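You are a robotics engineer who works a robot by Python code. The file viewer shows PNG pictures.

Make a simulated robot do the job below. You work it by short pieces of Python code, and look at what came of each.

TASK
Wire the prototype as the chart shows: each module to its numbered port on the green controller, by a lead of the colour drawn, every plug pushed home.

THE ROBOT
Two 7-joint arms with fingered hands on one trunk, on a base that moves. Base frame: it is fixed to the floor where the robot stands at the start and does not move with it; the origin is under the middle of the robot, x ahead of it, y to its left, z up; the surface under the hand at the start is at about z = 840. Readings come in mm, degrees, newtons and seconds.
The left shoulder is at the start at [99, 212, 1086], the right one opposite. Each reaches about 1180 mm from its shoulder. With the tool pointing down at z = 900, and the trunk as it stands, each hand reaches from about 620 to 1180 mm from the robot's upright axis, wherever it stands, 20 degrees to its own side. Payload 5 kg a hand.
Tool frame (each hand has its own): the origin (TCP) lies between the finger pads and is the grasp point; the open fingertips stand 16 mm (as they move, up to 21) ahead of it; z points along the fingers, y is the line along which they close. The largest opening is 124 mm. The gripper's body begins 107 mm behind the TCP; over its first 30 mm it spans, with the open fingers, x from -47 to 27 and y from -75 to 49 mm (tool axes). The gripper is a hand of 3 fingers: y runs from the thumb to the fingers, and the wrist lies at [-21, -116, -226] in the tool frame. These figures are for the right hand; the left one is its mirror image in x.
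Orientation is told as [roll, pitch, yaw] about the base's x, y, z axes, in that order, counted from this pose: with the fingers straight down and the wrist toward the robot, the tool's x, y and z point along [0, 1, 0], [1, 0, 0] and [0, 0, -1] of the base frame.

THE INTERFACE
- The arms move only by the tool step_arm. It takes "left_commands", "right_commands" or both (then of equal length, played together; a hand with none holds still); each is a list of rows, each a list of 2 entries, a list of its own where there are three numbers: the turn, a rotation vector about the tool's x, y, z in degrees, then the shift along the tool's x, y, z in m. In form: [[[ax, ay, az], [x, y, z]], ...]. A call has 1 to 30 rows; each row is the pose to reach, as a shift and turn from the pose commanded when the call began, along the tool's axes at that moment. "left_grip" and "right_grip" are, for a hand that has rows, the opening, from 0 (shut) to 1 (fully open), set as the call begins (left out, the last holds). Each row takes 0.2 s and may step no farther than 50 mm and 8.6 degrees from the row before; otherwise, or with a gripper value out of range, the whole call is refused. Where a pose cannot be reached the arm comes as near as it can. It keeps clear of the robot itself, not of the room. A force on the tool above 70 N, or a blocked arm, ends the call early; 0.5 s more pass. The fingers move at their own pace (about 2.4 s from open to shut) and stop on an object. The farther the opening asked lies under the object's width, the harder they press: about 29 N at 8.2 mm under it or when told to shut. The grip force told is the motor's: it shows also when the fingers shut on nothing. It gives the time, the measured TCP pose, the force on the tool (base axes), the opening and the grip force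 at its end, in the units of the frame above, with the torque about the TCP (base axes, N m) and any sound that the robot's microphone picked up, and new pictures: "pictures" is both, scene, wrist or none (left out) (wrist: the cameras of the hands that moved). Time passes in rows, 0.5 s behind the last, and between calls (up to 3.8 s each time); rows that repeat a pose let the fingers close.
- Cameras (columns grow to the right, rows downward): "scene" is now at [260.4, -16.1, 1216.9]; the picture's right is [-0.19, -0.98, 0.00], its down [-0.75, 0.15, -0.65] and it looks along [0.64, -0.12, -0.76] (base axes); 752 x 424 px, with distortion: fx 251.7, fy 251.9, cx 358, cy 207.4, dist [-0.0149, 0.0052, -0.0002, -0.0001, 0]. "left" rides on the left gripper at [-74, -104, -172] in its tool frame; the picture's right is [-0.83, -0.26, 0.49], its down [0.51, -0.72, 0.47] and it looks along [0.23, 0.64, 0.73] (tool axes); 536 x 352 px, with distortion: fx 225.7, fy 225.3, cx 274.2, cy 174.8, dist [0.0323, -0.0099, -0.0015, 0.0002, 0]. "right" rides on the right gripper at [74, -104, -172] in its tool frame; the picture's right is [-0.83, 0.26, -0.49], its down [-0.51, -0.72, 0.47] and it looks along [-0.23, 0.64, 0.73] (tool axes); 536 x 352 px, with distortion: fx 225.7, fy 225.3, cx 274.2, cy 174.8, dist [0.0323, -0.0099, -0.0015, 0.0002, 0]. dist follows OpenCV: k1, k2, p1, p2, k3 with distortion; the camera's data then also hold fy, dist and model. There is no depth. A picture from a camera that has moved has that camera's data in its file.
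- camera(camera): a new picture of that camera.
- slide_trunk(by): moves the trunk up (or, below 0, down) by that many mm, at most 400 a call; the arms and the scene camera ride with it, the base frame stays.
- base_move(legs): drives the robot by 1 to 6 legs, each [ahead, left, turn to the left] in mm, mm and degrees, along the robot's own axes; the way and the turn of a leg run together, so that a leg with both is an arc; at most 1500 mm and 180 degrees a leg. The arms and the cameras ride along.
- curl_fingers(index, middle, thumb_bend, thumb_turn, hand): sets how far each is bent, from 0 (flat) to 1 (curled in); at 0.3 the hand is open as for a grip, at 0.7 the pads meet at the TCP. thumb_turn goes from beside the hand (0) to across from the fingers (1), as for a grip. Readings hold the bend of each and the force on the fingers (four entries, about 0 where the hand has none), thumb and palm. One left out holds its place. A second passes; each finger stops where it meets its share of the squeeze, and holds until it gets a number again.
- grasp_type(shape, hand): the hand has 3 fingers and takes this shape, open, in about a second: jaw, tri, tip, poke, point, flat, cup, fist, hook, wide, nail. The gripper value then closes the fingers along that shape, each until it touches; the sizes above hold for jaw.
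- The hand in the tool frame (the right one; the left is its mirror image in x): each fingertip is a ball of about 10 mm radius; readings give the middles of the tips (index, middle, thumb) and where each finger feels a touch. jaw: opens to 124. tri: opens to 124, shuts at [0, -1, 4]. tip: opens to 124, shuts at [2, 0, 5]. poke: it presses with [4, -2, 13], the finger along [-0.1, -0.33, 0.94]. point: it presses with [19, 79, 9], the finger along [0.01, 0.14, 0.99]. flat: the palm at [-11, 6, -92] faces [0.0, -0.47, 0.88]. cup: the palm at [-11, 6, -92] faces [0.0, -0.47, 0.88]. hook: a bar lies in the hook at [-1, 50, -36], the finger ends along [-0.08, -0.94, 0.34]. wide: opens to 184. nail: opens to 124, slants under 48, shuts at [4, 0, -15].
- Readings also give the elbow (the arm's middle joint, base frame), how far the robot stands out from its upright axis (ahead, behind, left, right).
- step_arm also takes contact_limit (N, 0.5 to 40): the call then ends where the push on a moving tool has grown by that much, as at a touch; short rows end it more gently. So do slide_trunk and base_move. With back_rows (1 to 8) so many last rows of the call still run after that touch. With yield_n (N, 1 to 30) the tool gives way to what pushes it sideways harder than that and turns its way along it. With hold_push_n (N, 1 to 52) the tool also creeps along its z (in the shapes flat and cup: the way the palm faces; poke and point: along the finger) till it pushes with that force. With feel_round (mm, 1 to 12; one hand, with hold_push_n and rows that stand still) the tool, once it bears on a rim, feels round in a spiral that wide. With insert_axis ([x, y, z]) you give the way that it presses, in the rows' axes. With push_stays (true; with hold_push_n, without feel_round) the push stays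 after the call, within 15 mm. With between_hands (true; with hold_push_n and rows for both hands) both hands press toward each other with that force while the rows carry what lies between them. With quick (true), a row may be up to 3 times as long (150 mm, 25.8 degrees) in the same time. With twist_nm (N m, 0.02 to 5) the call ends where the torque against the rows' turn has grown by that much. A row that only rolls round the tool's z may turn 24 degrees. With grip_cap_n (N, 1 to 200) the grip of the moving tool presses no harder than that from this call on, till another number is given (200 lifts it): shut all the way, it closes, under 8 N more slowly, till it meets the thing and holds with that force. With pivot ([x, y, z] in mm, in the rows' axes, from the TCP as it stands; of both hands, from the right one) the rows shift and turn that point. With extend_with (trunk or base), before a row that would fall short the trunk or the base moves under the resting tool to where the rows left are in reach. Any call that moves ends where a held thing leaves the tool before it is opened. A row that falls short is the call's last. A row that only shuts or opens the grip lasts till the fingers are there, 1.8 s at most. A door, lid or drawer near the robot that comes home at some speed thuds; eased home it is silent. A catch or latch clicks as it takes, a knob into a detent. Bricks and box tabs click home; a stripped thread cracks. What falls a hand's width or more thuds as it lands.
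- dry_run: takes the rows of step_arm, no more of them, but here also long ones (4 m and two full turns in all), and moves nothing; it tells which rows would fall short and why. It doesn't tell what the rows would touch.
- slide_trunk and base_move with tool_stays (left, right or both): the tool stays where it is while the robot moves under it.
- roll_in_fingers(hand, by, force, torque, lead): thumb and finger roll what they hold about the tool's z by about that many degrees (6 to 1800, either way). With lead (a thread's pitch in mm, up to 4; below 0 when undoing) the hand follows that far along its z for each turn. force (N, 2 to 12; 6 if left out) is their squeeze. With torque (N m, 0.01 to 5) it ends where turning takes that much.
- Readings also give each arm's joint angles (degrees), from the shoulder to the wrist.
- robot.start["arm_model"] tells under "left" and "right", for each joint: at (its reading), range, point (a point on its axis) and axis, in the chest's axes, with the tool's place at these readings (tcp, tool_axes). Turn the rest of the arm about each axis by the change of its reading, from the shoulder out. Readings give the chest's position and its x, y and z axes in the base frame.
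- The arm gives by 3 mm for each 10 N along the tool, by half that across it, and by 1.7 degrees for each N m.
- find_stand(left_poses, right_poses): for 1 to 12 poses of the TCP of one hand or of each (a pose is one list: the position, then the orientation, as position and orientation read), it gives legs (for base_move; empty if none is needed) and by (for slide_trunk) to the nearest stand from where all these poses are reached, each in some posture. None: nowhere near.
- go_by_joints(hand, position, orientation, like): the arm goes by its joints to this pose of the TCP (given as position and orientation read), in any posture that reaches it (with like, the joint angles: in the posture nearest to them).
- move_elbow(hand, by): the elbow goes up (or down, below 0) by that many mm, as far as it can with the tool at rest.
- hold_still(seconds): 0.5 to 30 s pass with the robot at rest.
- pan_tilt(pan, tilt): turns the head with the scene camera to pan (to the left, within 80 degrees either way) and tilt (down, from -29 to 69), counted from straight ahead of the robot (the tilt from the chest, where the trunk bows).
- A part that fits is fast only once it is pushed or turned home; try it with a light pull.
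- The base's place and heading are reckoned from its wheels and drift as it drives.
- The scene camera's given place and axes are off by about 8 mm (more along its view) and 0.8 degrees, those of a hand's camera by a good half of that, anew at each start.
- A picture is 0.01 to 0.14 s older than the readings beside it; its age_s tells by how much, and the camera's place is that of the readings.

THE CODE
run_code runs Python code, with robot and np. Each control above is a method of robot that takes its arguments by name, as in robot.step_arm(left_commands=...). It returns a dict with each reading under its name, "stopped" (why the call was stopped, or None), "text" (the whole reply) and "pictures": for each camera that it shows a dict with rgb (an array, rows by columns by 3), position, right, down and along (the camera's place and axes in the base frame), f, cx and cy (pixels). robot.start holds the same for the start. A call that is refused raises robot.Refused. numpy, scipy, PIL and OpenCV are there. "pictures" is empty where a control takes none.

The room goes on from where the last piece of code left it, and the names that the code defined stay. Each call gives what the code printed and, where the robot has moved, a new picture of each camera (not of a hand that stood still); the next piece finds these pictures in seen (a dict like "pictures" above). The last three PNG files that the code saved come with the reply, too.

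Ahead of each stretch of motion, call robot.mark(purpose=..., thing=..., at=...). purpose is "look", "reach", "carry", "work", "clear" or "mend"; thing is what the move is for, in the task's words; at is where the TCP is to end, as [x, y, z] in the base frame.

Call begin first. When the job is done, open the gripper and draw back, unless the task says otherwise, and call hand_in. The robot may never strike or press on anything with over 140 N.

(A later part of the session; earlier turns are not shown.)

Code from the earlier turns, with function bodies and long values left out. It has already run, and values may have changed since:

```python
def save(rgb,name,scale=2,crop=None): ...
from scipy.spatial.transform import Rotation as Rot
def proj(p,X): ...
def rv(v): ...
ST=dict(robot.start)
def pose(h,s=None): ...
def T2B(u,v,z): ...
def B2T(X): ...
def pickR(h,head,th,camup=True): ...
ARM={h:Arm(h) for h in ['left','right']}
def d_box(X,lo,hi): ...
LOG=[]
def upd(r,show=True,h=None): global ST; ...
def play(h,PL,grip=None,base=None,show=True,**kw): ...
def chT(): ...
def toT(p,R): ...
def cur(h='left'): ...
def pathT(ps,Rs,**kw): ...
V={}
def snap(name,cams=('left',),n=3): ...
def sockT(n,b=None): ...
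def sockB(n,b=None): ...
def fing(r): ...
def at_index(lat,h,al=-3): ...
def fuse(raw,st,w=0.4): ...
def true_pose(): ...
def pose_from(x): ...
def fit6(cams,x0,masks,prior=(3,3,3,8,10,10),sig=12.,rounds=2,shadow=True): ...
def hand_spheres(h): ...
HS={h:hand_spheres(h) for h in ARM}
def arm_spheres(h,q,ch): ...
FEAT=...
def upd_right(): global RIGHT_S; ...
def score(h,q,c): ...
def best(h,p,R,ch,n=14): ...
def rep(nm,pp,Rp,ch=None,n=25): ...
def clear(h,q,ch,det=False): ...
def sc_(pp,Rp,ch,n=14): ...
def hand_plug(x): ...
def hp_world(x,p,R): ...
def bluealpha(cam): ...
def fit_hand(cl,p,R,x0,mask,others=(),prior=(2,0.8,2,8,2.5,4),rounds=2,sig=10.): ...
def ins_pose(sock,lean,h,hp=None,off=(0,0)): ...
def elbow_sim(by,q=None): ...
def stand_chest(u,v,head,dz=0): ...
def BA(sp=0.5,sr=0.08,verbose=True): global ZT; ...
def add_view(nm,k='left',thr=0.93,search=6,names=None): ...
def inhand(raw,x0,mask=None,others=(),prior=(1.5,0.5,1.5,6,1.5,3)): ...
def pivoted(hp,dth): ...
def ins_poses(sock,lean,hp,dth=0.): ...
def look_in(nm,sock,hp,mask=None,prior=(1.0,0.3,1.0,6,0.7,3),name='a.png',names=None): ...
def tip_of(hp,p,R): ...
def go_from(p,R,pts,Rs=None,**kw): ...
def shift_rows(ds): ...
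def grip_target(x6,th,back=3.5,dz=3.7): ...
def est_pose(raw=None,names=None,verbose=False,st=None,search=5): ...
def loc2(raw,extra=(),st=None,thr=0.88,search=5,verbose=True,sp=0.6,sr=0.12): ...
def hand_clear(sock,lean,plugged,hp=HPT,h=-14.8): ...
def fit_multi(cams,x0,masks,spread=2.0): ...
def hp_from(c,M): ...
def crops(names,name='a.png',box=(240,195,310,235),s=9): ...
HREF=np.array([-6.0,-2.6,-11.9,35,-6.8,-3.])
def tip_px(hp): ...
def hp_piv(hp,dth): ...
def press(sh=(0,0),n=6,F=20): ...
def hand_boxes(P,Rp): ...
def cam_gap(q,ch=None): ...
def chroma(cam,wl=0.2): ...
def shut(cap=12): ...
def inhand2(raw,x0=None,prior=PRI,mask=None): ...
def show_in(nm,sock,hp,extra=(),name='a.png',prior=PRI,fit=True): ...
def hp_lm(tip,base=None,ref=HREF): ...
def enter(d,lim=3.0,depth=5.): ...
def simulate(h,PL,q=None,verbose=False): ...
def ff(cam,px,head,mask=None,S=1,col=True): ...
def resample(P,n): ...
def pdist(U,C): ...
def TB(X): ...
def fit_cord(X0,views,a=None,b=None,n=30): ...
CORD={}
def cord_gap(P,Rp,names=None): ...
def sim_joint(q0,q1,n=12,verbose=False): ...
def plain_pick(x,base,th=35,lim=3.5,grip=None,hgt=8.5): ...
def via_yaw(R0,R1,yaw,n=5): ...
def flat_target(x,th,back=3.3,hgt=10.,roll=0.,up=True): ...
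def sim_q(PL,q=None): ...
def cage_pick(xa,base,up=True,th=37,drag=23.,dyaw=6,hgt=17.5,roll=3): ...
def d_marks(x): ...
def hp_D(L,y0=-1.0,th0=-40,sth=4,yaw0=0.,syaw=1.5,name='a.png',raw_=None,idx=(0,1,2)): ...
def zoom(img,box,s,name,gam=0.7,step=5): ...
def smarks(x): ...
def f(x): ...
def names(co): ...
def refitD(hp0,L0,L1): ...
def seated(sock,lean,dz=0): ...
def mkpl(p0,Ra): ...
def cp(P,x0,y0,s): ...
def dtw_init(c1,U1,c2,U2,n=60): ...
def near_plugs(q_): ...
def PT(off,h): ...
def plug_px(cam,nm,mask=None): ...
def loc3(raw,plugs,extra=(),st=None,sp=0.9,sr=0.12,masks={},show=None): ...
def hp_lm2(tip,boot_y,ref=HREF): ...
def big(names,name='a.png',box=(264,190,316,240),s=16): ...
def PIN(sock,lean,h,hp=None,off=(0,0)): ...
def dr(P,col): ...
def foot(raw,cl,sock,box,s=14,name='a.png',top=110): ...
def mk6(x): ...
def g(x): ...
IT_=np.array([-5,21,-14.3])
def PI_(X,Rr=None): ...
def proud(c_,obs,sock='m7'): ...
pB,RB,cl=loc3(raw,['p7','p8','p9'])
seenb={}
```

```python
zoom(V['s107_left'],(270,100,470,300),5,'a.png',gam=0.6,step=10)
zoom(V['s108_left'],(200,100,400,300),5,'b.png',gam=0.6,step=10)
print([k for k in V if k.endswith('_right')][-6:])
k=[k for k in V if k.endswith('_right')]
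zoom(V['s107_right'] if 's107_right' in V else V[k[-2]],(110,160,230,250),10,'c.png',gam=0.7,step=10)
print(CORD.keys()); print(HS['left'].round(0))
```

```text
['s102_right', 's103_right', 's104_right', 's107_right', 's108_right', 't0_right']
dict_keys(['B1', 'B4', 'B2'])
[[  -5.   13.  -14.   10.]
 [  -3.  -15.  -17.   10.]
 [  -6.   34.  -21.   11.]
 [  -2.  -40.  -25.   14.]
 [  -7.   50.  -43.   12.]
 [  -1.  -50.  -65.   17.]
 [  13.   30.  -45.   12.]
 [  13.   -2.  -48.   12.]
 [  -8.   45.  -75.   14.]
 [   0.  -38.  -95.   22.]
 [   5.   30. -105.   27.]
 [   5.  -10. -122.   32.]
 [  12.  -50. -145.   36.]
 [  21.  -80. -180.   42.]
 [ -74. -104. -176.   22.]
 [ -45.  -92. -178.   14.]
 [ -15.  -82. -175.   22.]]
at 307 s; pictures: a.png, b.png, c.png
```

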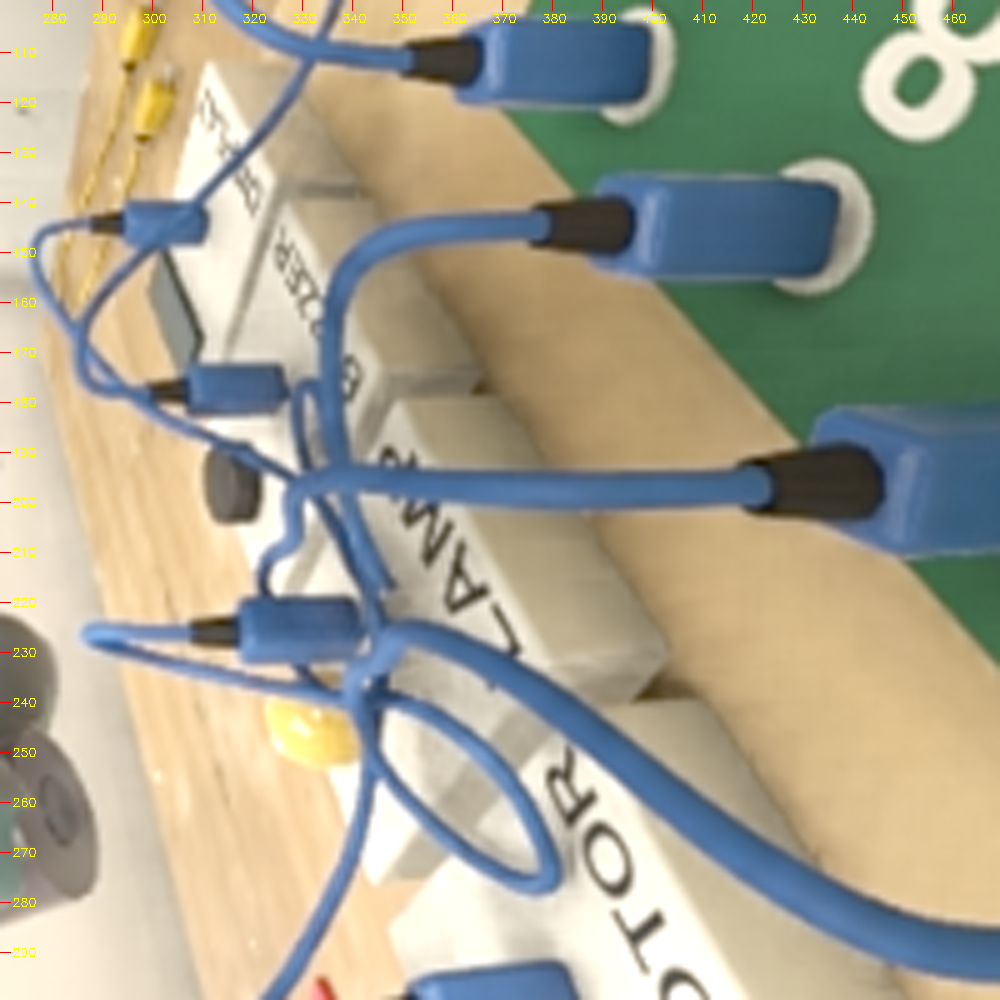

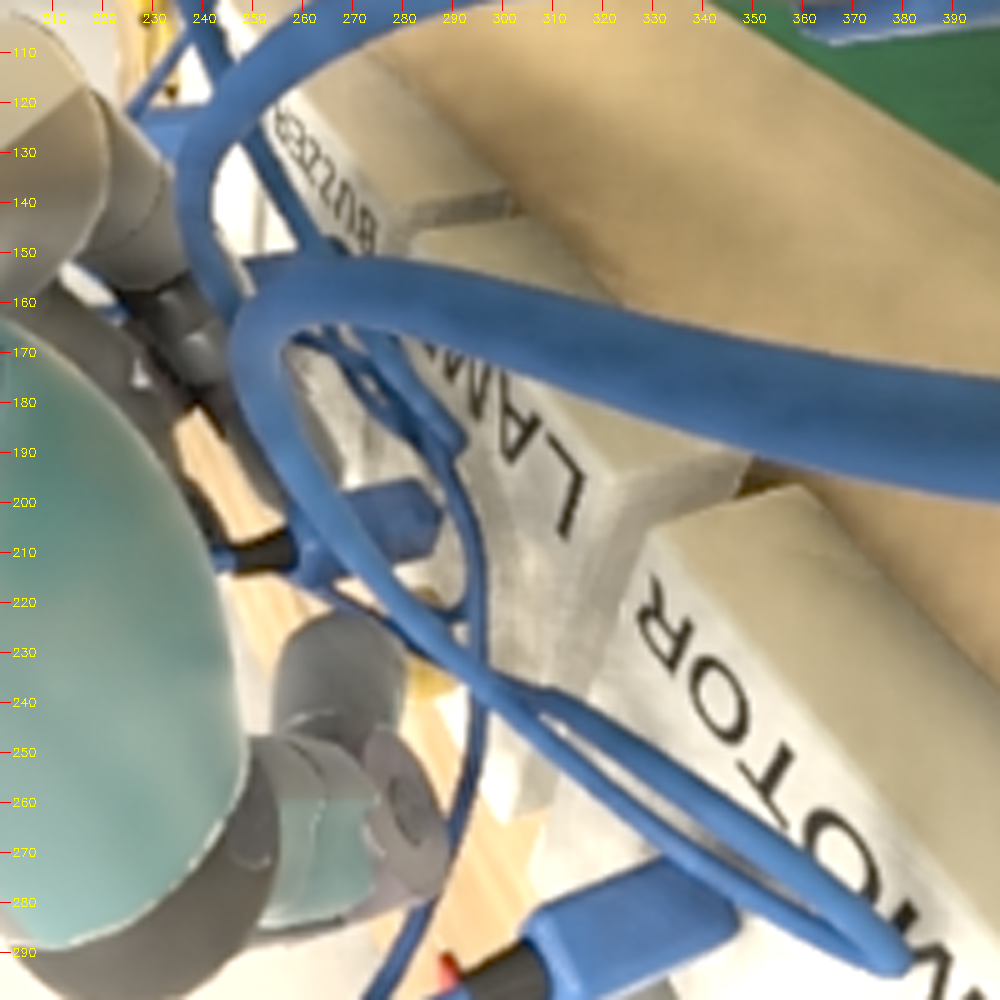

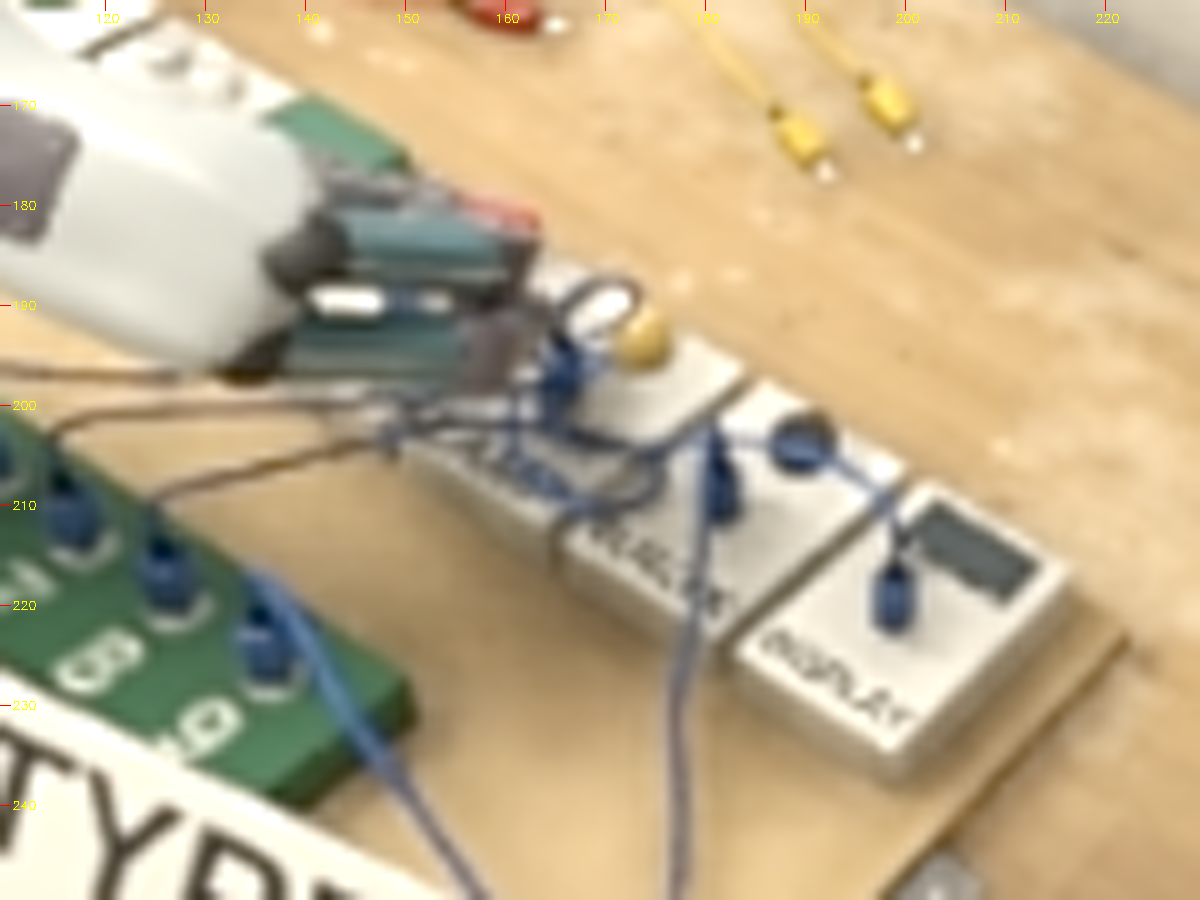

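```python
HPK=np.array([[-8,42,8,10],[-8,52,-12,11],[-8,56,-38,12],[-8,50,-58,13],[-8,45,-75,14],[13,35,-60,12],[13,25,-43,12],[13,2,-50,11],[13,-4,-71,10],[-3,-23,-16,10],[-2,-42,-27,14],[-1,-52,-65,17],[0,-38,-95,22],[5,30,-105,27],[5,-10,-122,32],[-74,-104,-176,22]],float)
def d_plug(X,n_,dz=0):
    s=sockT(n_)+[0,0,dz]
    return np.minimum(np.minimum(d_box(X,s+[-5.5,-5.5,0],s+[5.5,5.5,25.5]),d_box(X,s+[-3,-3,0],s+[3,3,35])),d_box(X,s+[-2,-2,0],s+[2,2,52]))
def Rpk(yaw,pitch,roll):
    Rr=pickR('left',yaw,90-pitch,True); return Rr@rv([0,0,roll])
SW=np.array([[136,-168,889],[128,-166,889],[120,-164,889],[112,-161,889],[104,-155,889],[99,-146,889],[99,-138,889]],float)
print(Rpk(0,29,14).round(2),cur()[1].round(2))
res=[]
for yaw in (-30,-15,0,15,30):
  for pitch in (30,40,50,60,70):
    for roll in (15,30,45,60):
        Rr=Rpk(yaw,pitch,roll); w={}
        for T in SW:
            X=T+(HPK[:,:3]-HPK[0,:3])@Rr.T; r=HPK[:,3]
            for n_,dz in (('m7',5),('m6',0),('m8',0),('p6',0),('p7',0),('p8',0)):
                w[n_]=min(w.get(n_,99),(d_plug(X,n_,dz)-r)[1:].min())
            w['box']=min(w.get('box',99),(X[:,2]-r-879)[1:].min())
        res.append((min(w['m7'],w['m6'],w['m8'],w['box']+6),yaw,pitch,roll,{k:int(v) for k,v in w.items() if v<40}))
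res.sort(key=lambda t:-t[0])
ch=chT()
for t in res[:22]:
    Rr=Rpk(*t[1:4]); pp=SW[0]-Rr@HPK[0,:3]
    q_,e=ARM['left'].ik(pp,Rr,ch,np.array(ST['left_joint angles']),100)
    print(round(t[0],1),t[1:],'turn',np.degrees(Rot.from_matrix(Rr@cur()[1].T).magnitude()).round(),q_.round(),round(e,3),'cam',(Rr@[-74,-104,-172]+pp-sockT('m7')).round())
```

```text
[[-0.47  0.12  0.87]
 [ 0.24  0.97  0.  ]
 [-0.85  0.21 -0.48]] [[ 0.47 -0.11  0.87]
 [-0.25 -0.97  0.01]
 [ 0.84 -0.22 -0.49]]
0.1 (15, 40, 15, {'m7': 0, 'm8': 2, 'p8': 25, 'box': -2}) turn 172.0 [ 134.  -12. -133.   79.   72. -101. -163.] 0.0 cam [ -60. -208.  145.]
-0.3 (30, 60, 30, {'m7': 0, 'm8': 2, 'box': 2}) turn 174.0 [ 149.  -13. -146.   74.  101.  -90. -172.] 0.559 cam [   6. -214.  158.]
-0.4 (30, 60, 45, {'m7': 0, 'm8': 1, 'box': -5}) turn 172.0 [  67.  -23.  -30.   77.  -66. -109.   91.] 0.0 cam [ -29. -224.  138.]
-0.8 (15, 50, 15, {'m7': 0, 'm8': 2, 'p8': 33, 'box': 4}) turn 171.0 [ 135.   -9. -129.   78.   76. -100. -172.] 0.0 cam [ -36. -202.  164.]
-1.5 (15, 50, 30, {'m7': 0, 'm8': 2, 'p8': 28, 'box': -7}) turn 174.0 [ 60. -23. -30.  84. -70. -98.  99.] 0.0 cam [ -66. -211.  138.]
-1.5 (30, 50, 30, {'m7': 2, 'm8': 2, 'box': -7}) turn 176.0 [ 142.  -19. -146.   71.   94.  -96. -172.] 0.255 cam [ -15. -226.  138.]
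-1.6 (30, 40, 15, {'m7': 4, 'm8': -1, 'box': -2}) turn 164.0 [ 129.  -16. -132.   62.   79. -109. -164.] 0.0 cam [ -10. -222.  145.]
-1.9 (30, 50, 15, {'m7': 2, 'm8': -1, 'box': 4}) turn 162.0 [ 130.  -14. -128.   62.   82. -108. -171.] 0.0 cam [  12. -209.  164.]
-2.1 (15, 60, 45, {'m7': -2, 'm8': 10, 'p8': 37, 'box': -5}) turn 161.0 [ 58. -22. -29.  90. -64. -96.  78.] 0.0 cam [ -79. -205.  138.]
-2.3 (15, 60, 15, {'m7': -2, 'm8': 2, 'box': 9}) turn 170.0 [ 151.  -15. -147.   78.  102.  -80. -172.] 0.35 cam [  -8. -194.  179.]
-2.5 (30, 70, 45, {'m7': -2, 'm8': 1, 'box': 5}) turn 174.0 [  71.  -23.  -28.   76.  -58. -115.   87.] 0.0 cam [  -8. -211.  160.]
-2.7 (30, 70, 30, {'m7': -2, 'm8': 1, 'box': 9}) turn 172.0 [ 144.    2. -133.   76.   95. -100. -172.] 0.811 cam [  29. -201.  174.]
-2.9 (15, 60, 30, {'m7': -2, 'm8': 2, 'p8': 39, 'box': 2}) turn 175.0 [  64.  -23.  -28.   83.  -63. -106.   93.] 0.0 cam [ -43. -205.  158.]
-3.1 (30, 70, 60, {'m7': -3, 'm8': 9, 'box': 2}) turn 160.0 [  66.  -20.  -30.   85.  -57. -109.   73.] 0.0 cam [ -48. -212.  147.]
-3.2 (30, 60, 15, {'m7': 0, 'm8': -3, 'box': 9}) turn 160.0 [ 140.  -13. -139.   63.  102.  -97. -172.] 0.249 cam [  37. -195.  179.]
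-3.4 (0, 60, 45, {'m7': -3, 'm8': 23, 'p8': 27, 'box': -5}) turn 150.0 [ 56. -14. -32. 100. -50. -91.  69.] 0.0 cam [-123. -174.  138.]
-3.7 (-15, 70, 60, {'m7': -3, 'm8': 37, 'p8': 12, 'box': 2}) turn 126.0 [ 66.   6. -39. 109. -13. -93.  55.] 0.0 cam [-162. -111.  147.]
-3.7 (-30, 70, 60, {'m7': -3, 'm8': 37, 'p7': 22, 'p8': -9, 'box': 2}) turn 115.0 [ 69.  16. -41. 111.   5. -83.  51.] 0.0 cam [-178.  -62.  147.]
-3.9 (15, 70, 60, {'m7': -3, 'm8': 22, 'p8': 39, 'box': 2}) turn 149.0 [  64.  -12.  -35.   95.  -44. -104.   65.] 0.0 cam [ -95. -189.  147.]
-4.0 (0, 40, 15, {'m7': -3, 'm8': 3, 'p7': 39, 'p8': 3, 'box': -2}) turn 179.0 [ 52. -23. -28.  92. -70. -86. 107.] 0.0 cam [-105. -182.  145.]
-4.0 (0, 50, 15, {'m7': -3, 'm8': 3, 'p8': 17, 'box': 4}) turn 179.0 [ 57. -23. -27.  91. -63. -95.  99.] 0.0 cam [ -80. -182.  164.]
-4.0 (0, 50, 30, {'m7': -3, 'm8': 12, 'p8': 13, 'box': -7}) turn 165.0 [ 51. -23. -26.  96. -66. -83.  85.] 0.0 cam [-112. -184.  138.]
at 307 s; pictures: none, as the robot has not moved
```

```python
def Rpk(yaw,pitch,roll):
    Rr=pickR('left',yaw,90-pitch,False); return Rr@rv([0,0,-roll])
print(Rpk(0,29,14).round(2),cur()[1].round(2))
res=[]
for yaw in (-30,-15,0,15,30):
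  for pitch in (30,40,50,60,70):
    for roll in (0,15,30,45,60):
        Rr=Rpk(yaw,pitch,roll); w={}
        for T in SW:
            X=T+(HPK[:,:3]-HPK[0,:3])@Rr.T; r=HPK[:,3]
            for n_,dz in (('m7',5),('m6',0),('m8',0),('p6',0),('p7',0),('p8',0)):
                w[n_]=min(w.get(n_,99),(d_plug(X,n_,dz)-r)[1:].min())
            w['box']=min(w.get('box',99),(X[:,2]-r-879)[1:].min())
        res.append((min(w['m7'],w['m6'],w['m8'],w['box']+6),yaw,pitch,roll,{k:int(v) for k,v in w.items() if v<40}))
res.sort(key=lambda t:-t[0])
ch=chT()
for t in res[:30]:
    Rr=Rpk(*t[1:4]); pp=SW[0]-Rr@HPK[0,:3]
    q_,e=ARM['left'].ik(pp,Rr,ch,np.array(ST['left_joint angles']),100)
    print(round(t[0],1),t[1:],'turn',np.degrees(Rot.from_matrix(Rr@cur()[1].T).magnitude()).round(),q_.round(),round(e,3),'cam',(Rr@[-74,-104,-172]+pp-sockT('m7')).round())
```

```text
[[ 0.47  0.12  0.87]
 [ 0.24 -0.97  0.  ]
 [ 0.85  0.21 -0.48]] [[ 0.47 -0.11  0.87]
 [-0.25 -0.97  0.01]
 [ 0.84 -0.22 -0.49]]
11.9 (15, 30, 0, {'m7': 11, 'm6': 18, 'm8': 11, 'p6': 8, 'p7': -5, 'p8': 0, 'box': 9}) turn 25.0 [ 88.  35. -69. 113.  13. -55. -13.] 0.0 cam [-204.   68.   43.]
6.0 (30, 40, 15, {'m7': 11, 'm8': 6, 'p6': 30, 'p7': -6, 'p8': -10, 'box': 6}) turn 53.0 [ 81.  26. -62. 112.  -0. -75.   8.] 0.0 cam [-222.  -18.   48.]
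5.8 (15, 40, 15, {'m7': 5, 'm6': 27, 'm8': 14, 'p6': 8, 'p7': -7, 'p8': -3, 'box': 6}) turn 41.0 [ 83.  33. -63. 113.  12. -57.  -0.] 0.0 cam [-212.   43.   48.]
5.5 (30, 50, 15, {'m7': 5, 'm8': 8, 'p6': 29, 'p7': -10, 'p8': -3, 'box': 10}) turn 57.0 [ 84.  27. -61. 111.  12. -75.  10.] 0.0 cam [-214.  -14.   83.]
5.5 (30, 50, 0, {'m7': 5, 'm6': 33, 'm8': 6, 'p6': 25, 'p7': 6, 'p8': 18, 'box': 14}) turn 45.0 [ 93.  30. -67. 108.  28. -71.  -1.] 0.0 cam [-201.   19.  105.]
5.2 (30, 50, 30, {'m7': 8, 'm8': 11, 'p6': 39, 'p7': 2, 'p8': -12, 'box': 0}) turn 70.0 [ 76.  22. -56. 112.  -3. -79.  19.] 0.0 cam [-217.  -51.   64.]
4.8 (15, 40, 0, {'m7': 4, 'm6': 15, 'm8': 13, 'p6': 14, 'p7': 8, 'p8': 16, 'box': 11}) turn 28.0 [ 93.  35. -70. 110.  28. -56. -14.] 0.0 cam [-196.   70.   75.]
4.4 (30, 60, 45, {'m7': 4, 'm8': 18, 'p7': 16, 'p8': -8, 'box': -1}) turn 88.0 [ 74.  17. -52. 110.  -5. -87.  31.] 0.0 cam [-203.  -85.   91.]
4.4 (30, 40, 0, {'m7': 11, 'm6': 37, 'm8': 4, 'p6': 24, 'p7': -5, 'p8': 6, 'box': 11}) turn 41.0 [ 90.  29. -67. 111.  15. -73.  -3.] 0.0 cam [-213.   12.   75.]
2.0 (30, 30, 0, {'m7': 15, 'm8': 2, 'p6': 27, 'p7': -12, 'p8': -2, 'box': 9}) turn 39.0 [ 86.  28. -68. 112.   3. -73.  -5.] 0.0 cam [-221.    8.   43.]
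1.8 (15, 50, 30, {'m7': 1, 'm8': 15, 'p6': 16, 'p7': -15, 'p8': -5, 'box': 0}) turn 59.0 [ 79.  30. -57. 113.  10. -63.  13.] 0.0 cam [-216.   10.   64.]
1.1 (30, 60, 30, {'m7': 1, 'm8': 15, 'p6': 39, 'p7': 1, 'p8': -15, 'box': 6}) turn 75.0 [ 80.  23. -56. 110.  10. -81.  23.] 0.0 cam [-206.  -45.  101.]
0.8 (30, 60, 0, {'m7': 0, 'm6': 29, 'm8': 10, 'p6': 28, 'p7': 17, 'p8': 30, 'box': 16}) turn 51.0 [ 95.  31. -66. 105.  40. -69.  -1.] 0.0 cam [-184.   29.  133.]
0.7 (30, 70, 60, {'m7': 0, 'm8': 27, 'p7': 36, 'p8': -3, 'box': 4}) turn 106.0 [ 73.  11. -47. 107.  -7. -96.  41.] 0.0 cam [-175. -116.  125.]
-0.2 (15, 50, 0, {'m7': 0, 'm6': 12, 'm8': 13, 'p6': 23, 'p7': 22, 'p8': 32, 'box': 14}) turn 33.0 [ 97.  35. -71. 106.  42. -56. -15.] 0.0 cam [-182.   74.  105.]
-0.5 (15, 60, 45, {'m7': 0, 'm8': 20, 'p6': 32, 'p7': -5, 'p8': -11, 'box': -1}) turn 76.0 [ 76.  26. -53. 112.   9. -73.  25.] 0.0 cam [-211.  -26.   91.]
-1.1 (0, 40, 15, {'m7': -1, 'm6': 3, 'm8': 21, 'p6': 2, 'p7': -1, 'p8': 11, 'box': 6}) turn 31.0 [ 88.  39. -67. 109.  30. -40. -14.] 0.0 cam [-187.  100.   48.]
-1.1 (30, 60, 15, {'m7': -1, 'm8': 12, 'p6': 26, 'p7': -2, 'p8': 7, 'box': 14}) turn 62.0 [ 88.  28. -61. 108.  25. -75.  12.] 0.0 cam [-200.   -6.  115.]
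-1.4 (30, 70, 45, {'m7': -1, 'm8': 24, 'p7': 15, 'p8': -8, 'box': 8}) turn 93.0 [ 78.  19. -51. 109.   8. -89.  34.] 0.0 cam [-188.  -76.  128.]
-1.8 (15, 50, 15, {'m7': -1, 'm6': 24, 'm8': 14, 'p6': 9, 'p7': 0, 'p8': 13, 'box': 10}) turn 45.0 [ 88.  34. -64. 110.  26. -59.   0.] 0.0 cam [-203.   45.   83.]
-1.9 (0, 30, 15, {'m7': 6, 'm6': 4, 'm8': 21, 'p6': -5, 'p7': -15, 'p8': -7, 'box': -7}) turn 29.0 [ 81.  39. -63. 111.  15. -35. -13.] 0.0 cam [-191.  100.   12.]
-1.9 (15, 30, 15, {'m7': 12, 'm6': 28, 'm8': 13, 'p6': 5, 'p7': -13, 'p8': -14, 'box': -7}) turn 39.0 [ 77.  33. -62. 114.  -2. -54.  -1.] 0.0 cam [-216.   42.   12.]
-1.9 (30, 30, 15, {'m7': 14, 'm8': 3, 'p6': 30, 'p7': -5, 'p8': -16, 'box': -7}) turn 51.0 [ 77.  25. -62. 113. -13. -72.   5.] 0.0 cam [-225.  -20.   12.]
-2.2 (15, 70, 60, {'m7': -2, 'm8': 27, 'p7': 13, 'p8': -9, 'box': 4}) turn 94.0 [ 76.  20. -49. 110.   8. -84.  36.] 0.0 cam [-192.  -64.  125.]
-2.4 (-30, 70, 60, {'m7': -2, 'm6': 10, 'm8': 27, 'p6': 21, 'p7': 30, 'box': 4}) turn 66.0 [ 93.  38. -65. 100.  64. -44.  -6.] 0.0 cam [-159.   95.  125.]
-2.4 (15, 60, 0, {'m7': -2, 'm6': 8, 'm8': 14, 'p6': 34, 'p7': 35, 'box': 16}) turn 41.0 [100.  35. -72. 102.  56. -56. -18.] 0.0 cam [-164.   79.  133.]
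-2.6 (-30, 60, 60, {'m7': 0, 'm6': 10, 'm8': 29, 'p6': 8, 'p7': 17, 'box': -8}) turn 63.0 [ 87.  40. -63. 103.  57. -34.  -6.] 0.0 cam [-174.  104.   86.]
-2.6 (0, 60, 60, {'m7': 0, 'm8': 27, 'p6': 23, 'p7': -14, 'p8': -6, 'box': -8}) turn 80.0 [ 73.  27. -50. 113.  10. -65.  27.] 0.0 cam [-212.   -8.   86.]
-2.6 (15, 60, 60, {'m7': 5, 'm8': 24, 'p7': 13, 'p8': -7, 'box': -8}) turn 90.0 [ 70.  19. -48. 112.  -6. -79.  33.] 0.0 cam [-208.  -68.   86.]
-2.6 (30, 60, 60, {'m7': 4, 'm8': 21, 'p7': 36, 'p8': -3, 'box': -8}) turn 101.0 [ 68.  10. -48. 108. -20. -91.  38.] 0.0 cam [-189. -125.   86.]
at 307 s; pictures: none, as the robot has not moved
```

```python
def Rpk(yaw,pitch,roll):
    Rr=pickR('left',yaw,90-pitch,False); return Rr@rv([0,0,roll])
print(Rpk(0,29,14).round(2),cur()[1].round(2))
res=[]
for yaw in (-20,-10,0,10,20,30):
  for pitch in (20,30,40,50):
    for roll in (10,20,30,45,60):
        Rr=Rpk(yaw,pitch,roll); w={}
        for T in SW:
            X=T+(HPK[:,:3]-HPK[0,:3])@Rr.T; r=HPK[:,3]
            for n_,dz in (('m7',5),('m6',0),('m8',0),('p6',0),('p7',0),('p8',0)):
                w[n_]=min(w.get(n_,99),(d_plug(X,n_,dz)-r)[1:].min())
            w['box']=min(w.get('box',99),(X[:,2]-r-879)[1:].min())
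        res.append((min(w['m7'],w['m6'],w['m8'],w['box']+8),yaw,pitch,roll,{k:int(v) for k,v in w.items() if v<40}))
res.sort(key=lambda t:-t[0])
ch=chT()
for t in res[:30]:
    Rr=Rpk(*t[1:4]); pp=SW[0]-Rr@HPK[0,:3]
    q_,e=ARM['left'].ik(pp,Rr,ch,np.array(ST['left_joint angles']),100)
    print(round(t[0],1),t[1:],'turn',np.degrees(Rot.from_matrix(Rr@cur()[1].T).magnitude()).round(),q_.round(),round(e,3),'cam',(Rr@[-74,-104,-172]+pp-sockT('m7')).round())
```

```text
[[ 0.47 -0.12  0.87]
 [-0.24 -0.97  0.  ]
 [ 0.85 -0.21 -0.48]] [[ 0.47 -0.11  0.87]
 [-0.25 -0.97  0.01]
 [ 0.84 -0.22 -0.49]]
13.6 (0, 40, 45, {'m7': 13, 'm6': 15, 'm8': 24, 'p8': 24, 'box': 6}) turn 32.0 [121.  31. -95.  94.  81. -53. -79.] 0.0 cam [-86. 126. 169.]
13.1 (10, 40, 45, {'m7': 13, 'm6': 16, 'm8': 19, 'p8': 31, 'box': 6}) turn 28.0 [119.  30. -92.  96.  72. -58. -64.] 0.0 cam [-110.  106.  169.]
12.9 (0, 50, 45, {'m7': 12, 'm6': 13, 'm8': 24, 'p8': 36, 'box': 9}) turn 37.0 [122.  28. -94.  86.  95. -59. -86.] 0.0 cam [-56. 126. 184.]
12.3 (20, 50, 45, {'m7': 15, 'm6': 12, 'm8': 14, 'box': 9}) turn 31.0 [118.  27. -89.  90.  79. -63. -59.] 0.0 cam [-103.   92.  184.]
12.2 (10, 20, 10, {'m7': 16, 'm6': 13, 'm8': 16, 'p6': 10, 'p7': -8, 'p8': -5, 'box': 4}) turn 15.0 [ 91.  37. -74. 113.  13. -50. -25.] 0.0 cam [-191.   97.   34.]
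11.9 (10, 30, 30, {'m7': 11, 'm6': 16, 'm8': 17, 'p7': 32, 'p8': 14, 'box': 4}) turn 13.0 [109.  35. -85. 106.  45. -54. -45.] 0.0 cam [-157.  107.  114.]
11.7 (10, 50, 60, {'m7': 11, 'm6': 24, 'm8': 22, 'box': 8}) turn 45.0 [124.  23. -96.  83.  93. -67. -86.] 0.0 cam [-50.  96. 208.]
11.6 (20, 40, 45, {'m7': 11, 'm6': 20, 'm8': 12, 'p8': 39, 'box': 6}) turn 27.0 [117.  28. -89.  97.  64. -64. -52.] 0.0 cam [-131.   82.  169.]
11.2 (20, 50, 60, {'m7': 11, 'm6': 21, 'm8': 16, 'box': 8}) turn 41.0 [122.  23. -93.  84.  87. -69. -74.] 0.0 cam [-70.  83. 208.]
11.0 (0, 50, 60, {'m7': 10, 'm6': 29, 'm8': 26, 'p8': 35, 'box': 8}) turn 50.0 [124.  23. -97.  81.  97. -67. -98.] 0.0 cam [-28. 106. 208.]
10.9 (0, 30, 45, {'m7': 11, 'm6': 19, 'm8': 24, 'p7': 37, 'p8': 8, 'box': 2}) turn 31.0 [119.  33. -94. 101.  64. -51. -71.] 0.0 cam [-112.  126.  149.]
10.7 (10, 50, 45, {'m7': 14, 'm6': 10, 'm8': 20, 'box': 9}) turn 33.0 [120.  28. -91.  89.  86. -60. -72.] 0.0 cam [-81. 111. 184.]
10.6 (10, 20, 20, {'m7': 18, 'm6': 13, 'm8': 17, 'p6': 22, 'p7': 4, 'p8': 2, 'box': 2}) turn 12.0 [ 98.  37. -79. 112.  21. -52. -33.] 0.0 cam [-182.  103.   60.]
10.6 (20, 40, 30, {'m7': 11, 'm6': 18, 'm8': 10, 'p8': 36, 'box': 8}) turn 20.0 [109.  32. -82. 102.  52. -62. -38.] 0.0 cam [-159.   82.  138.]
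10.6 (20, 50, 30, {'m7': 10, 'm6': 12, 'm8': 12, 'box': 11}) turn 26.0 [112.  31. -83.  97.  66. -60. -42.] 0.0 cam [-136.   90.  158.]
10.5 (-10, 40, 45, {'m7': 10, 'm6': 17, 'm8': 27, 'p7': 39, 'p8': 20, 'box': 6}) turn 39.0 [122.  31. -97.  92.  91. -51. -95.] 0.0 cam [-58. 141. 169.]
10.3 (30, 50, 60, {'m7': 11, 'm6': 19, 'm8': 10, 'box': 8}) turn 40.0 [121.  22. -91.  84.  82. -71. -62.] 0.0 cam [-87.  66. 208.]
10.3 (-10, 50, 45, {'m7': 10, 'm6': 17, 'm8': 27, 'p8': 33, 'box': 9}) turn 43.0 [ 121.   27.  -94.   83.  101.  -60. -101.] 0.0 cam [-29. 136. 184.]
10.2 (-10, 30, 45, {'m7': 10, 'm6': 17, 'm8': 27, 'p7': 24, 'p8': 4, 'box': 2}) turn 37.0 [121.  34. -97.  99.  76. -44. -87.] 0.0 cam [-84. 146. 149.]
10.1 (20, 40, 20, {'m7': 10, 'm6': 13, 'm8': 10, 'p7': 33, 'p8': 33, 'box': 9}) turn 20.0 [103.  33. -77. 106.  43. -61. -28.] 0.0 cam [-176.   76.  116.]
10.1 (20, 30, 30, {'m7': 13, 'm6': 23, 'm8': 10, 'p7': 32, 'p8': 24, 'box': 4}) turn 18.0 [106.  32. -82. 107.  38. -64. -35.] 0.0 cam [-178.   75.  114.]
10.0 (10, 30, 45, {'m7': 10, 'm6': 23, 'm8': 20, 'p8': 17, 'box': 2}) turn 27.0 [117.  31. -92. 102.  56. -58. -57.] 0.0 cam [-136.  101.  149.]
9.8 (20, 20, 20, {'m7': 17, 'm6': 26, 'm8': 9, 'p6': 25, 'p7': 8, 'p8': 4, 'box': 2}) turn 20.0 [ 96.  32. -78. 112.  15. -65. -26.] 0.0 cam [-202.   67.   60.]
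9.5 (10, 30, 10, {'m7': 10, 'm6': 9, 'm8': 15, 'p6': 19, 'p7': 7, 'p8': 8, 'box': 7}) turn 12.0 [ 96.  37. -75. 111.  28. -50. -26.] 0.0 cam [-184.   98.   66.]
9.4 (10, 40, 30, {'m7': 9, 'm6': 13, 'm8': 17, 'p8': 28, 'box': 8}) turn 17.0 [113.  34. -86. 101.  61. -53. -50.] 0.0 cam [-137.  111.  138.]
9.1 (-10, 20, 30, {'m7': 10, 'm6': 9, 'm8': 26, 'p6': 22, 'p7': 5, 'p8': -13, 'box': 1}) turn 24.0 [111.  40. -92. 106.  52. -33. -67.] 0.0 cam [-118.  161.   86.]
9.1 (0, 20, 30, {'m7': 14, 'm6': 13, 'm8': 22, 'p6': 29, 'p7': 10, 'p8': -9, 'box': 1}) turn 18.0 [107.  38. -86. 109.  38. -44. -52.] 0.0 cam [-148.  135.   86.]
9.1 (10, 20, 30, {'m7': 15, 'm6': 19, 'm8': 18, 'p6': 37, 'p7': 16, 'p8': 5, 'box': 1}) turn 17.0 [104.  35. -84. 110.  29. -56. -41.] 0.0 cam [-173.  104.   86.]
9.1 (20, 20, 30, {'m7': 13, 'm6': 29, 'm8': 11, 'p6': 39, 'p7': 21, 'p8': 12, 'box': 1}) turn 21.0 [102.  31. -82. 110.  23. -67. -33.] 0.0 cam [-192.   70.   86.]
9.0 (10, 30, 20, {'m7': 11, 'm6': 8, 'm8': 16, 'p6': 34, 'p7': 20, 'p8': 11, 'box': 6}) turn 8.0 [102.  36. -80. 109.  37. -52. -36.] 0.0 cam [-171.  105.   89.]
at 307 s; pictures: none, as the robot has not moved
```

```python
Rk=Rpk(10,40,45); IK_=HPK[0,:3].copy()
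p0_,R0_=toT(pB,RB)
Th=np.array([122,-170,925.]); ph=Th-Rk@IK_
PL=pathT([p0_,p0_+[-14,0,30],ph+[-12,0,0],ph],[R0_,R0_,Rk],ts=[0,0.25,1],step=14)
qq=simulate('left',PL,verbose=True)
for pb_,Rb_ in PL:
    pp,RR=toT(pb_,Rb_); print((pp+np.array(ST['left_fingertips'])@RR.T).round().tolist())
```

```text
0 [ 130. -147.  898.] [101.  38. -80. 108.  39. -42. -40.] 0.0001 109 {'chart': 66, 'table': 63, 'boxes': 5, 'feat': 21, 'plugs': 16}
1 [ 125. -147.  910.] [102.  38. -80. 109.  40. -43. -40.] 0.0 109 {'chart': 58, 'table': 75, 'boxes': 17, 'feat': 28, 'plugs': 19}
2 [ 122. -147.  923.] [103.  38. -81. 110.  42. -45. -41.] 0.0 108 {'chart': 50, 'table': 87, 'boxes': 30, 'feat': 35, 'plugs': 25}
3 [ 120. -146.  935.] [108.  37. -83. 109.  50. -48. -46.] 0.0 106 {'chart': 41, 'boxes': 41, 'feat': 43, 'plugs': 30}
4 [ 122. -145.  947.] [113.  36. -85. 106.  59. -53. -52.] 0.0 102 {'chart': 47, 'boxes': 51, 'feat': 50, 'plugs': 36}
5 [ 126. -144.  955.] [116.  33. -86. 103.  66. -57. -58.] 0.0 97 {'chart': 63, 'boxes': 57, 'feat': 53, 'plugs': 40}
6 [ 131. -143.  957.] [118.  31. -87. 100.  70. -61. -62.] 0.0 93 {'chart': 77, 'boxes': 59, 'feat': 52, 'plugs': 41}
7 [ 134. -143.  957.] [119.  30. -88.  99.  72. -63. -64.] 0.0 91 {'chart': 85, 'boxes': 59, 'feat': 51, 'plugs': 41}
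n 8 q_end [119.  30. -88.  99.  72. -63. -64.] elbowT [-180.  301. 1166.] err 0.0001 margin 34 cam 91 jump 9 {'chart': 41, 'table': 63, 'boxes': 5, 'feat': 21, 'plugs': 16}
[[112.0, -166.0, 896.0], [88.0, -147.0, 938.0], [117.0, -125.0, 908.0]]
[[107.0, -166.0, 908.0], [83.0, -147.0, 950.0], [112.0, -125.0, 920.0]]
[[103.0, -165.0, 920.0], [80.0, -147.0, 963.0], [109.0, -124.0, 933.0]]
[[101.0, -164.0, 932.0], [81.0, -148.0, 977.0], [109.0, -124.0, 949.0]]
[[102.0, -161.0, 944.0], [84.0, -150.0, 991.0], [112.0, -124.0, 963.0]]
[[106.0, -159.0, 951.0], [91.0, -152.0, 999.0], [118.0, -124.0, 973.0]]
[[110.0, -158.0, 953.0], [97.0, -154.0, 1002.0], [124.0, -125.0, 977.0]]
[[112.0, -158.0, 953.0], [101.0, -155.0, 1003.0], [128.0, -126.0, 978.0]]
at 307 s; pictures: none, as the robot has not moved
```

```python
robot.mark(purpose='mend',thing='DISPLAY cord under the LAMP plug',at=T2B(*ph).tolist())
r=play('left',PL,base=(pB,RB)); fing(r)
r=robot.curl_fingers(index=0.5,middle=1.0,hand='left'); upd(r,True,'left'); fing(r); print(r['left_bend'])
raw=snap('t1',('left','right'))
save(raw['rgb'],'a.png',2)
zoom(raw,(250,130,390,270),7,'b.png',gam=0.6,step=10)
zoom(V['t1_right'],(110,160,230,250),10,'c.png',gam=0.7,step=10)
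```

```text
left t 309.5 p [882.5, -409.2, 955.4] o [40.4, 33.1, -130.8] F [-0.5, -0.5, 0.3] w 23.7 g 0.1 q [118.3, 30.3, -86.9, 98.9, 71.4, -63.0, -64.4] elb [720.3, 112.8, 1160.9]
  | left joints allow a turn about the tool's z of: [170.0, -240.0]
   tips [[-5.9, 20.6, -15.4], [13.1, -4.9, -55.9], [-3.2, -22.9, -16.0]] ff [0.0, 0.0, 0.1, 0.1, 0.0, 0.0] T [-0.04, 0.05, -0.01] {}
left t 310.8 p [881.4, -409.4, 957.0] o [40.5, 33.1, -130.9] F [0.4, 0.2, 0.0] w 26.7 g 0.0 q [118.3, 30.3, -86.8, 98.9, 71.3, -63.0, -64.3] elb [721.1, 110.3, 1161.5]
   tips [[-7.9, 20.0, -9.6], [13.9, -7.5, -68.8], [-3.2, -22.9, -16.0]] ff [0.1, 0.0, 0.1, 0.1, 0.0, 0.1] T [-0.03, 0.0, -0.01] {}
[0.72, 1.0, 0.5, 1.0]
at 311 s; pictures: scene, left, a.png, b.png, c.png
```

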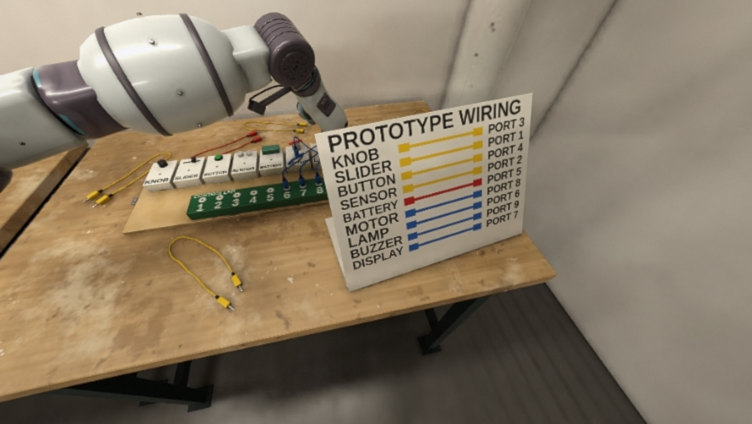

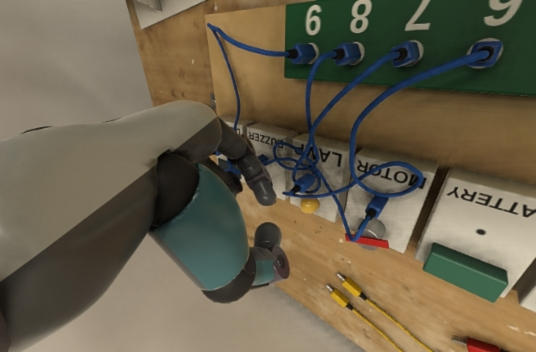

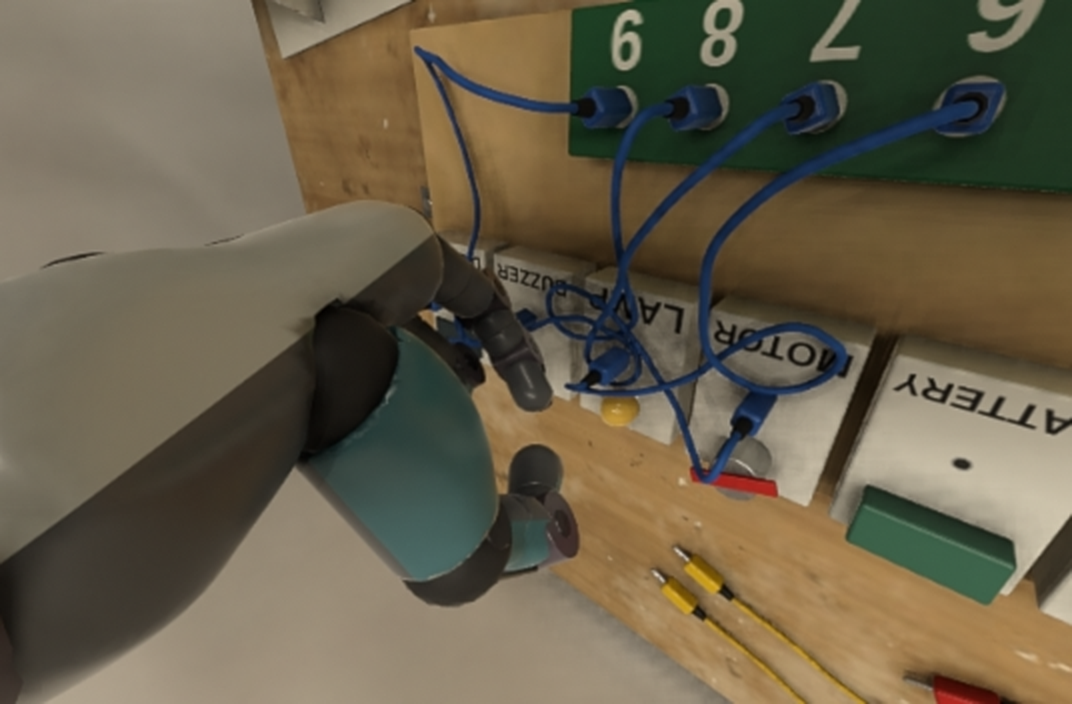

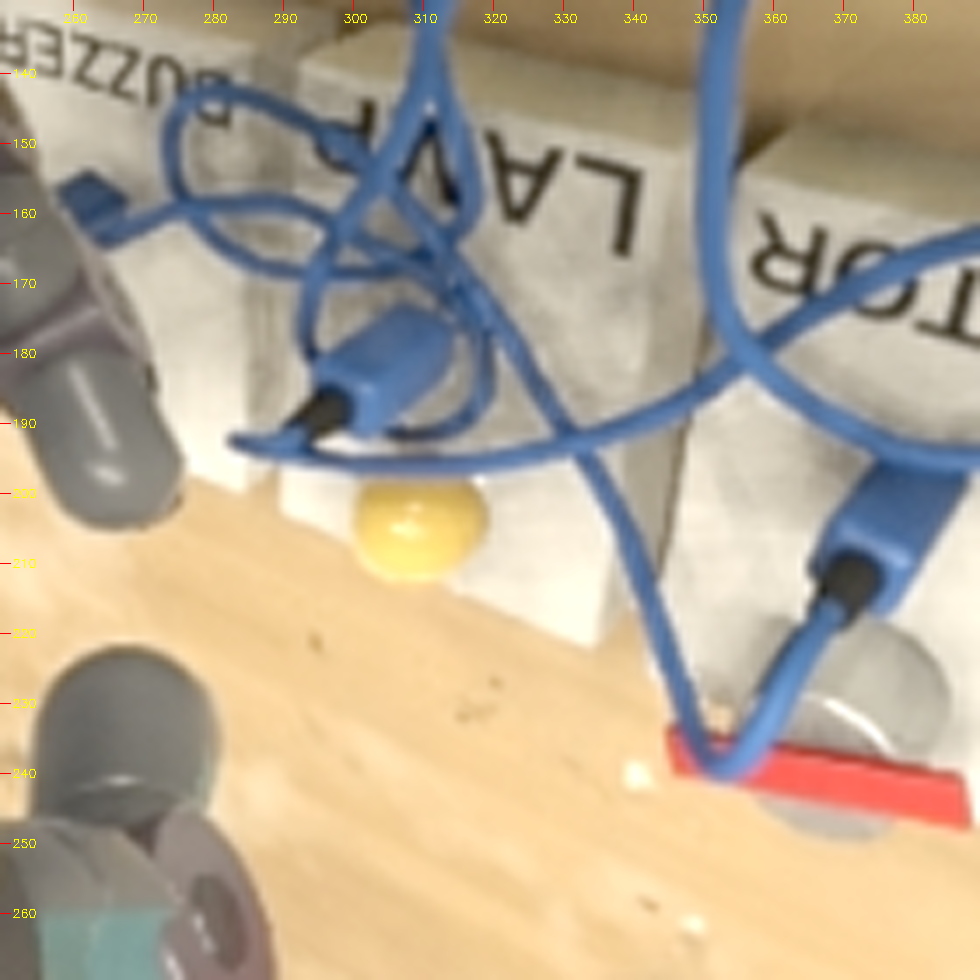

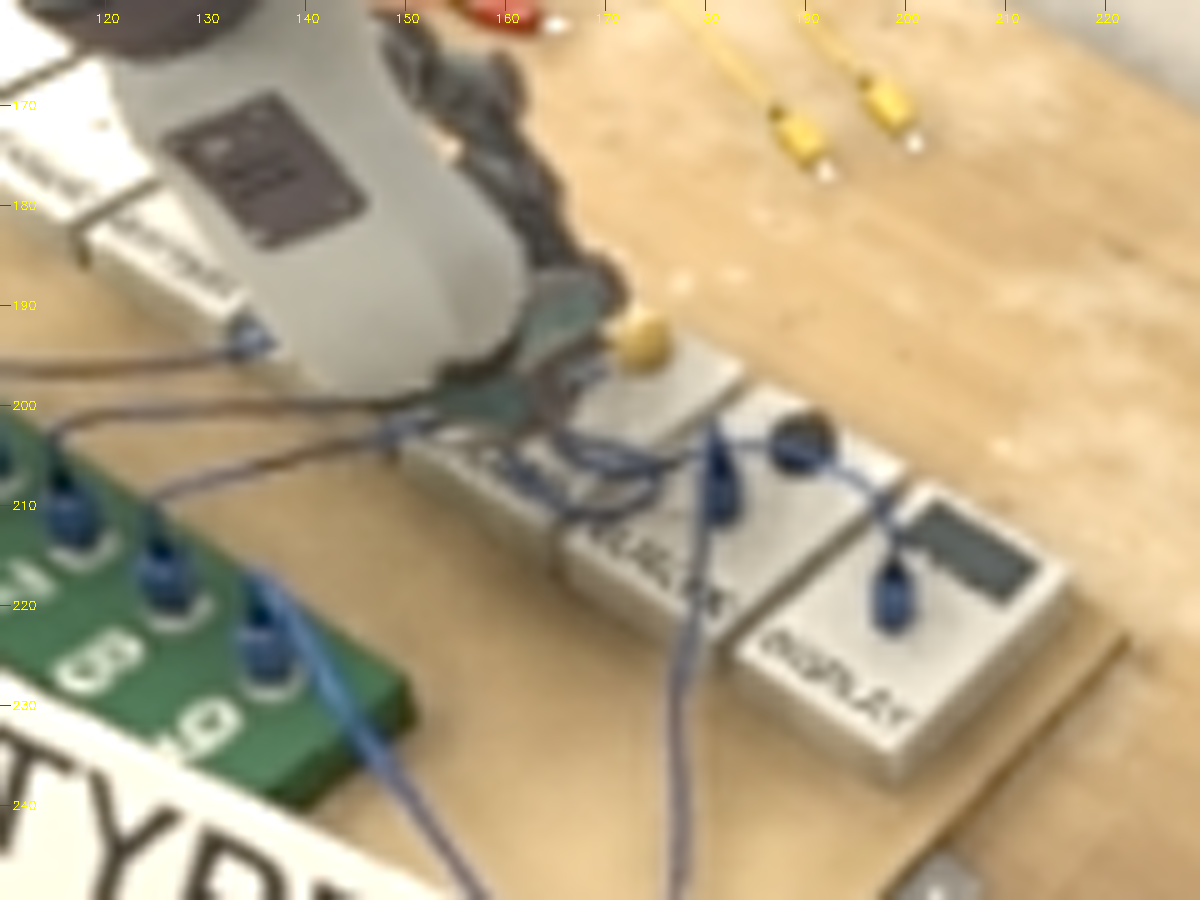

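```python
raw=snap('t1',('left',),6)
pB,RB,cl=loc2(raw)
p,R=toT(pB,RB); print(p.round(1))
foot(raw,cl,'m7',(285,150,335,200),s=14,name='a.png',top=140)
zoom(raw,(280,150,335,200),18,'b.png',gam=0.8)
print(proj(cl,[sockB('m7')]), B2T(cl['position']))
```

```text
n [ 0.69  0.32 -0.72 -0.06  0.17  0.02] {'m5': [-0.2, -0.1]}
[ 133.6 -144.5  958. ]
[[313.82853245 175.15911564]] [  -2.88536386  -41.61314416 1081.1311166 ]
at 311 s; pictures: a.png, b.png
```

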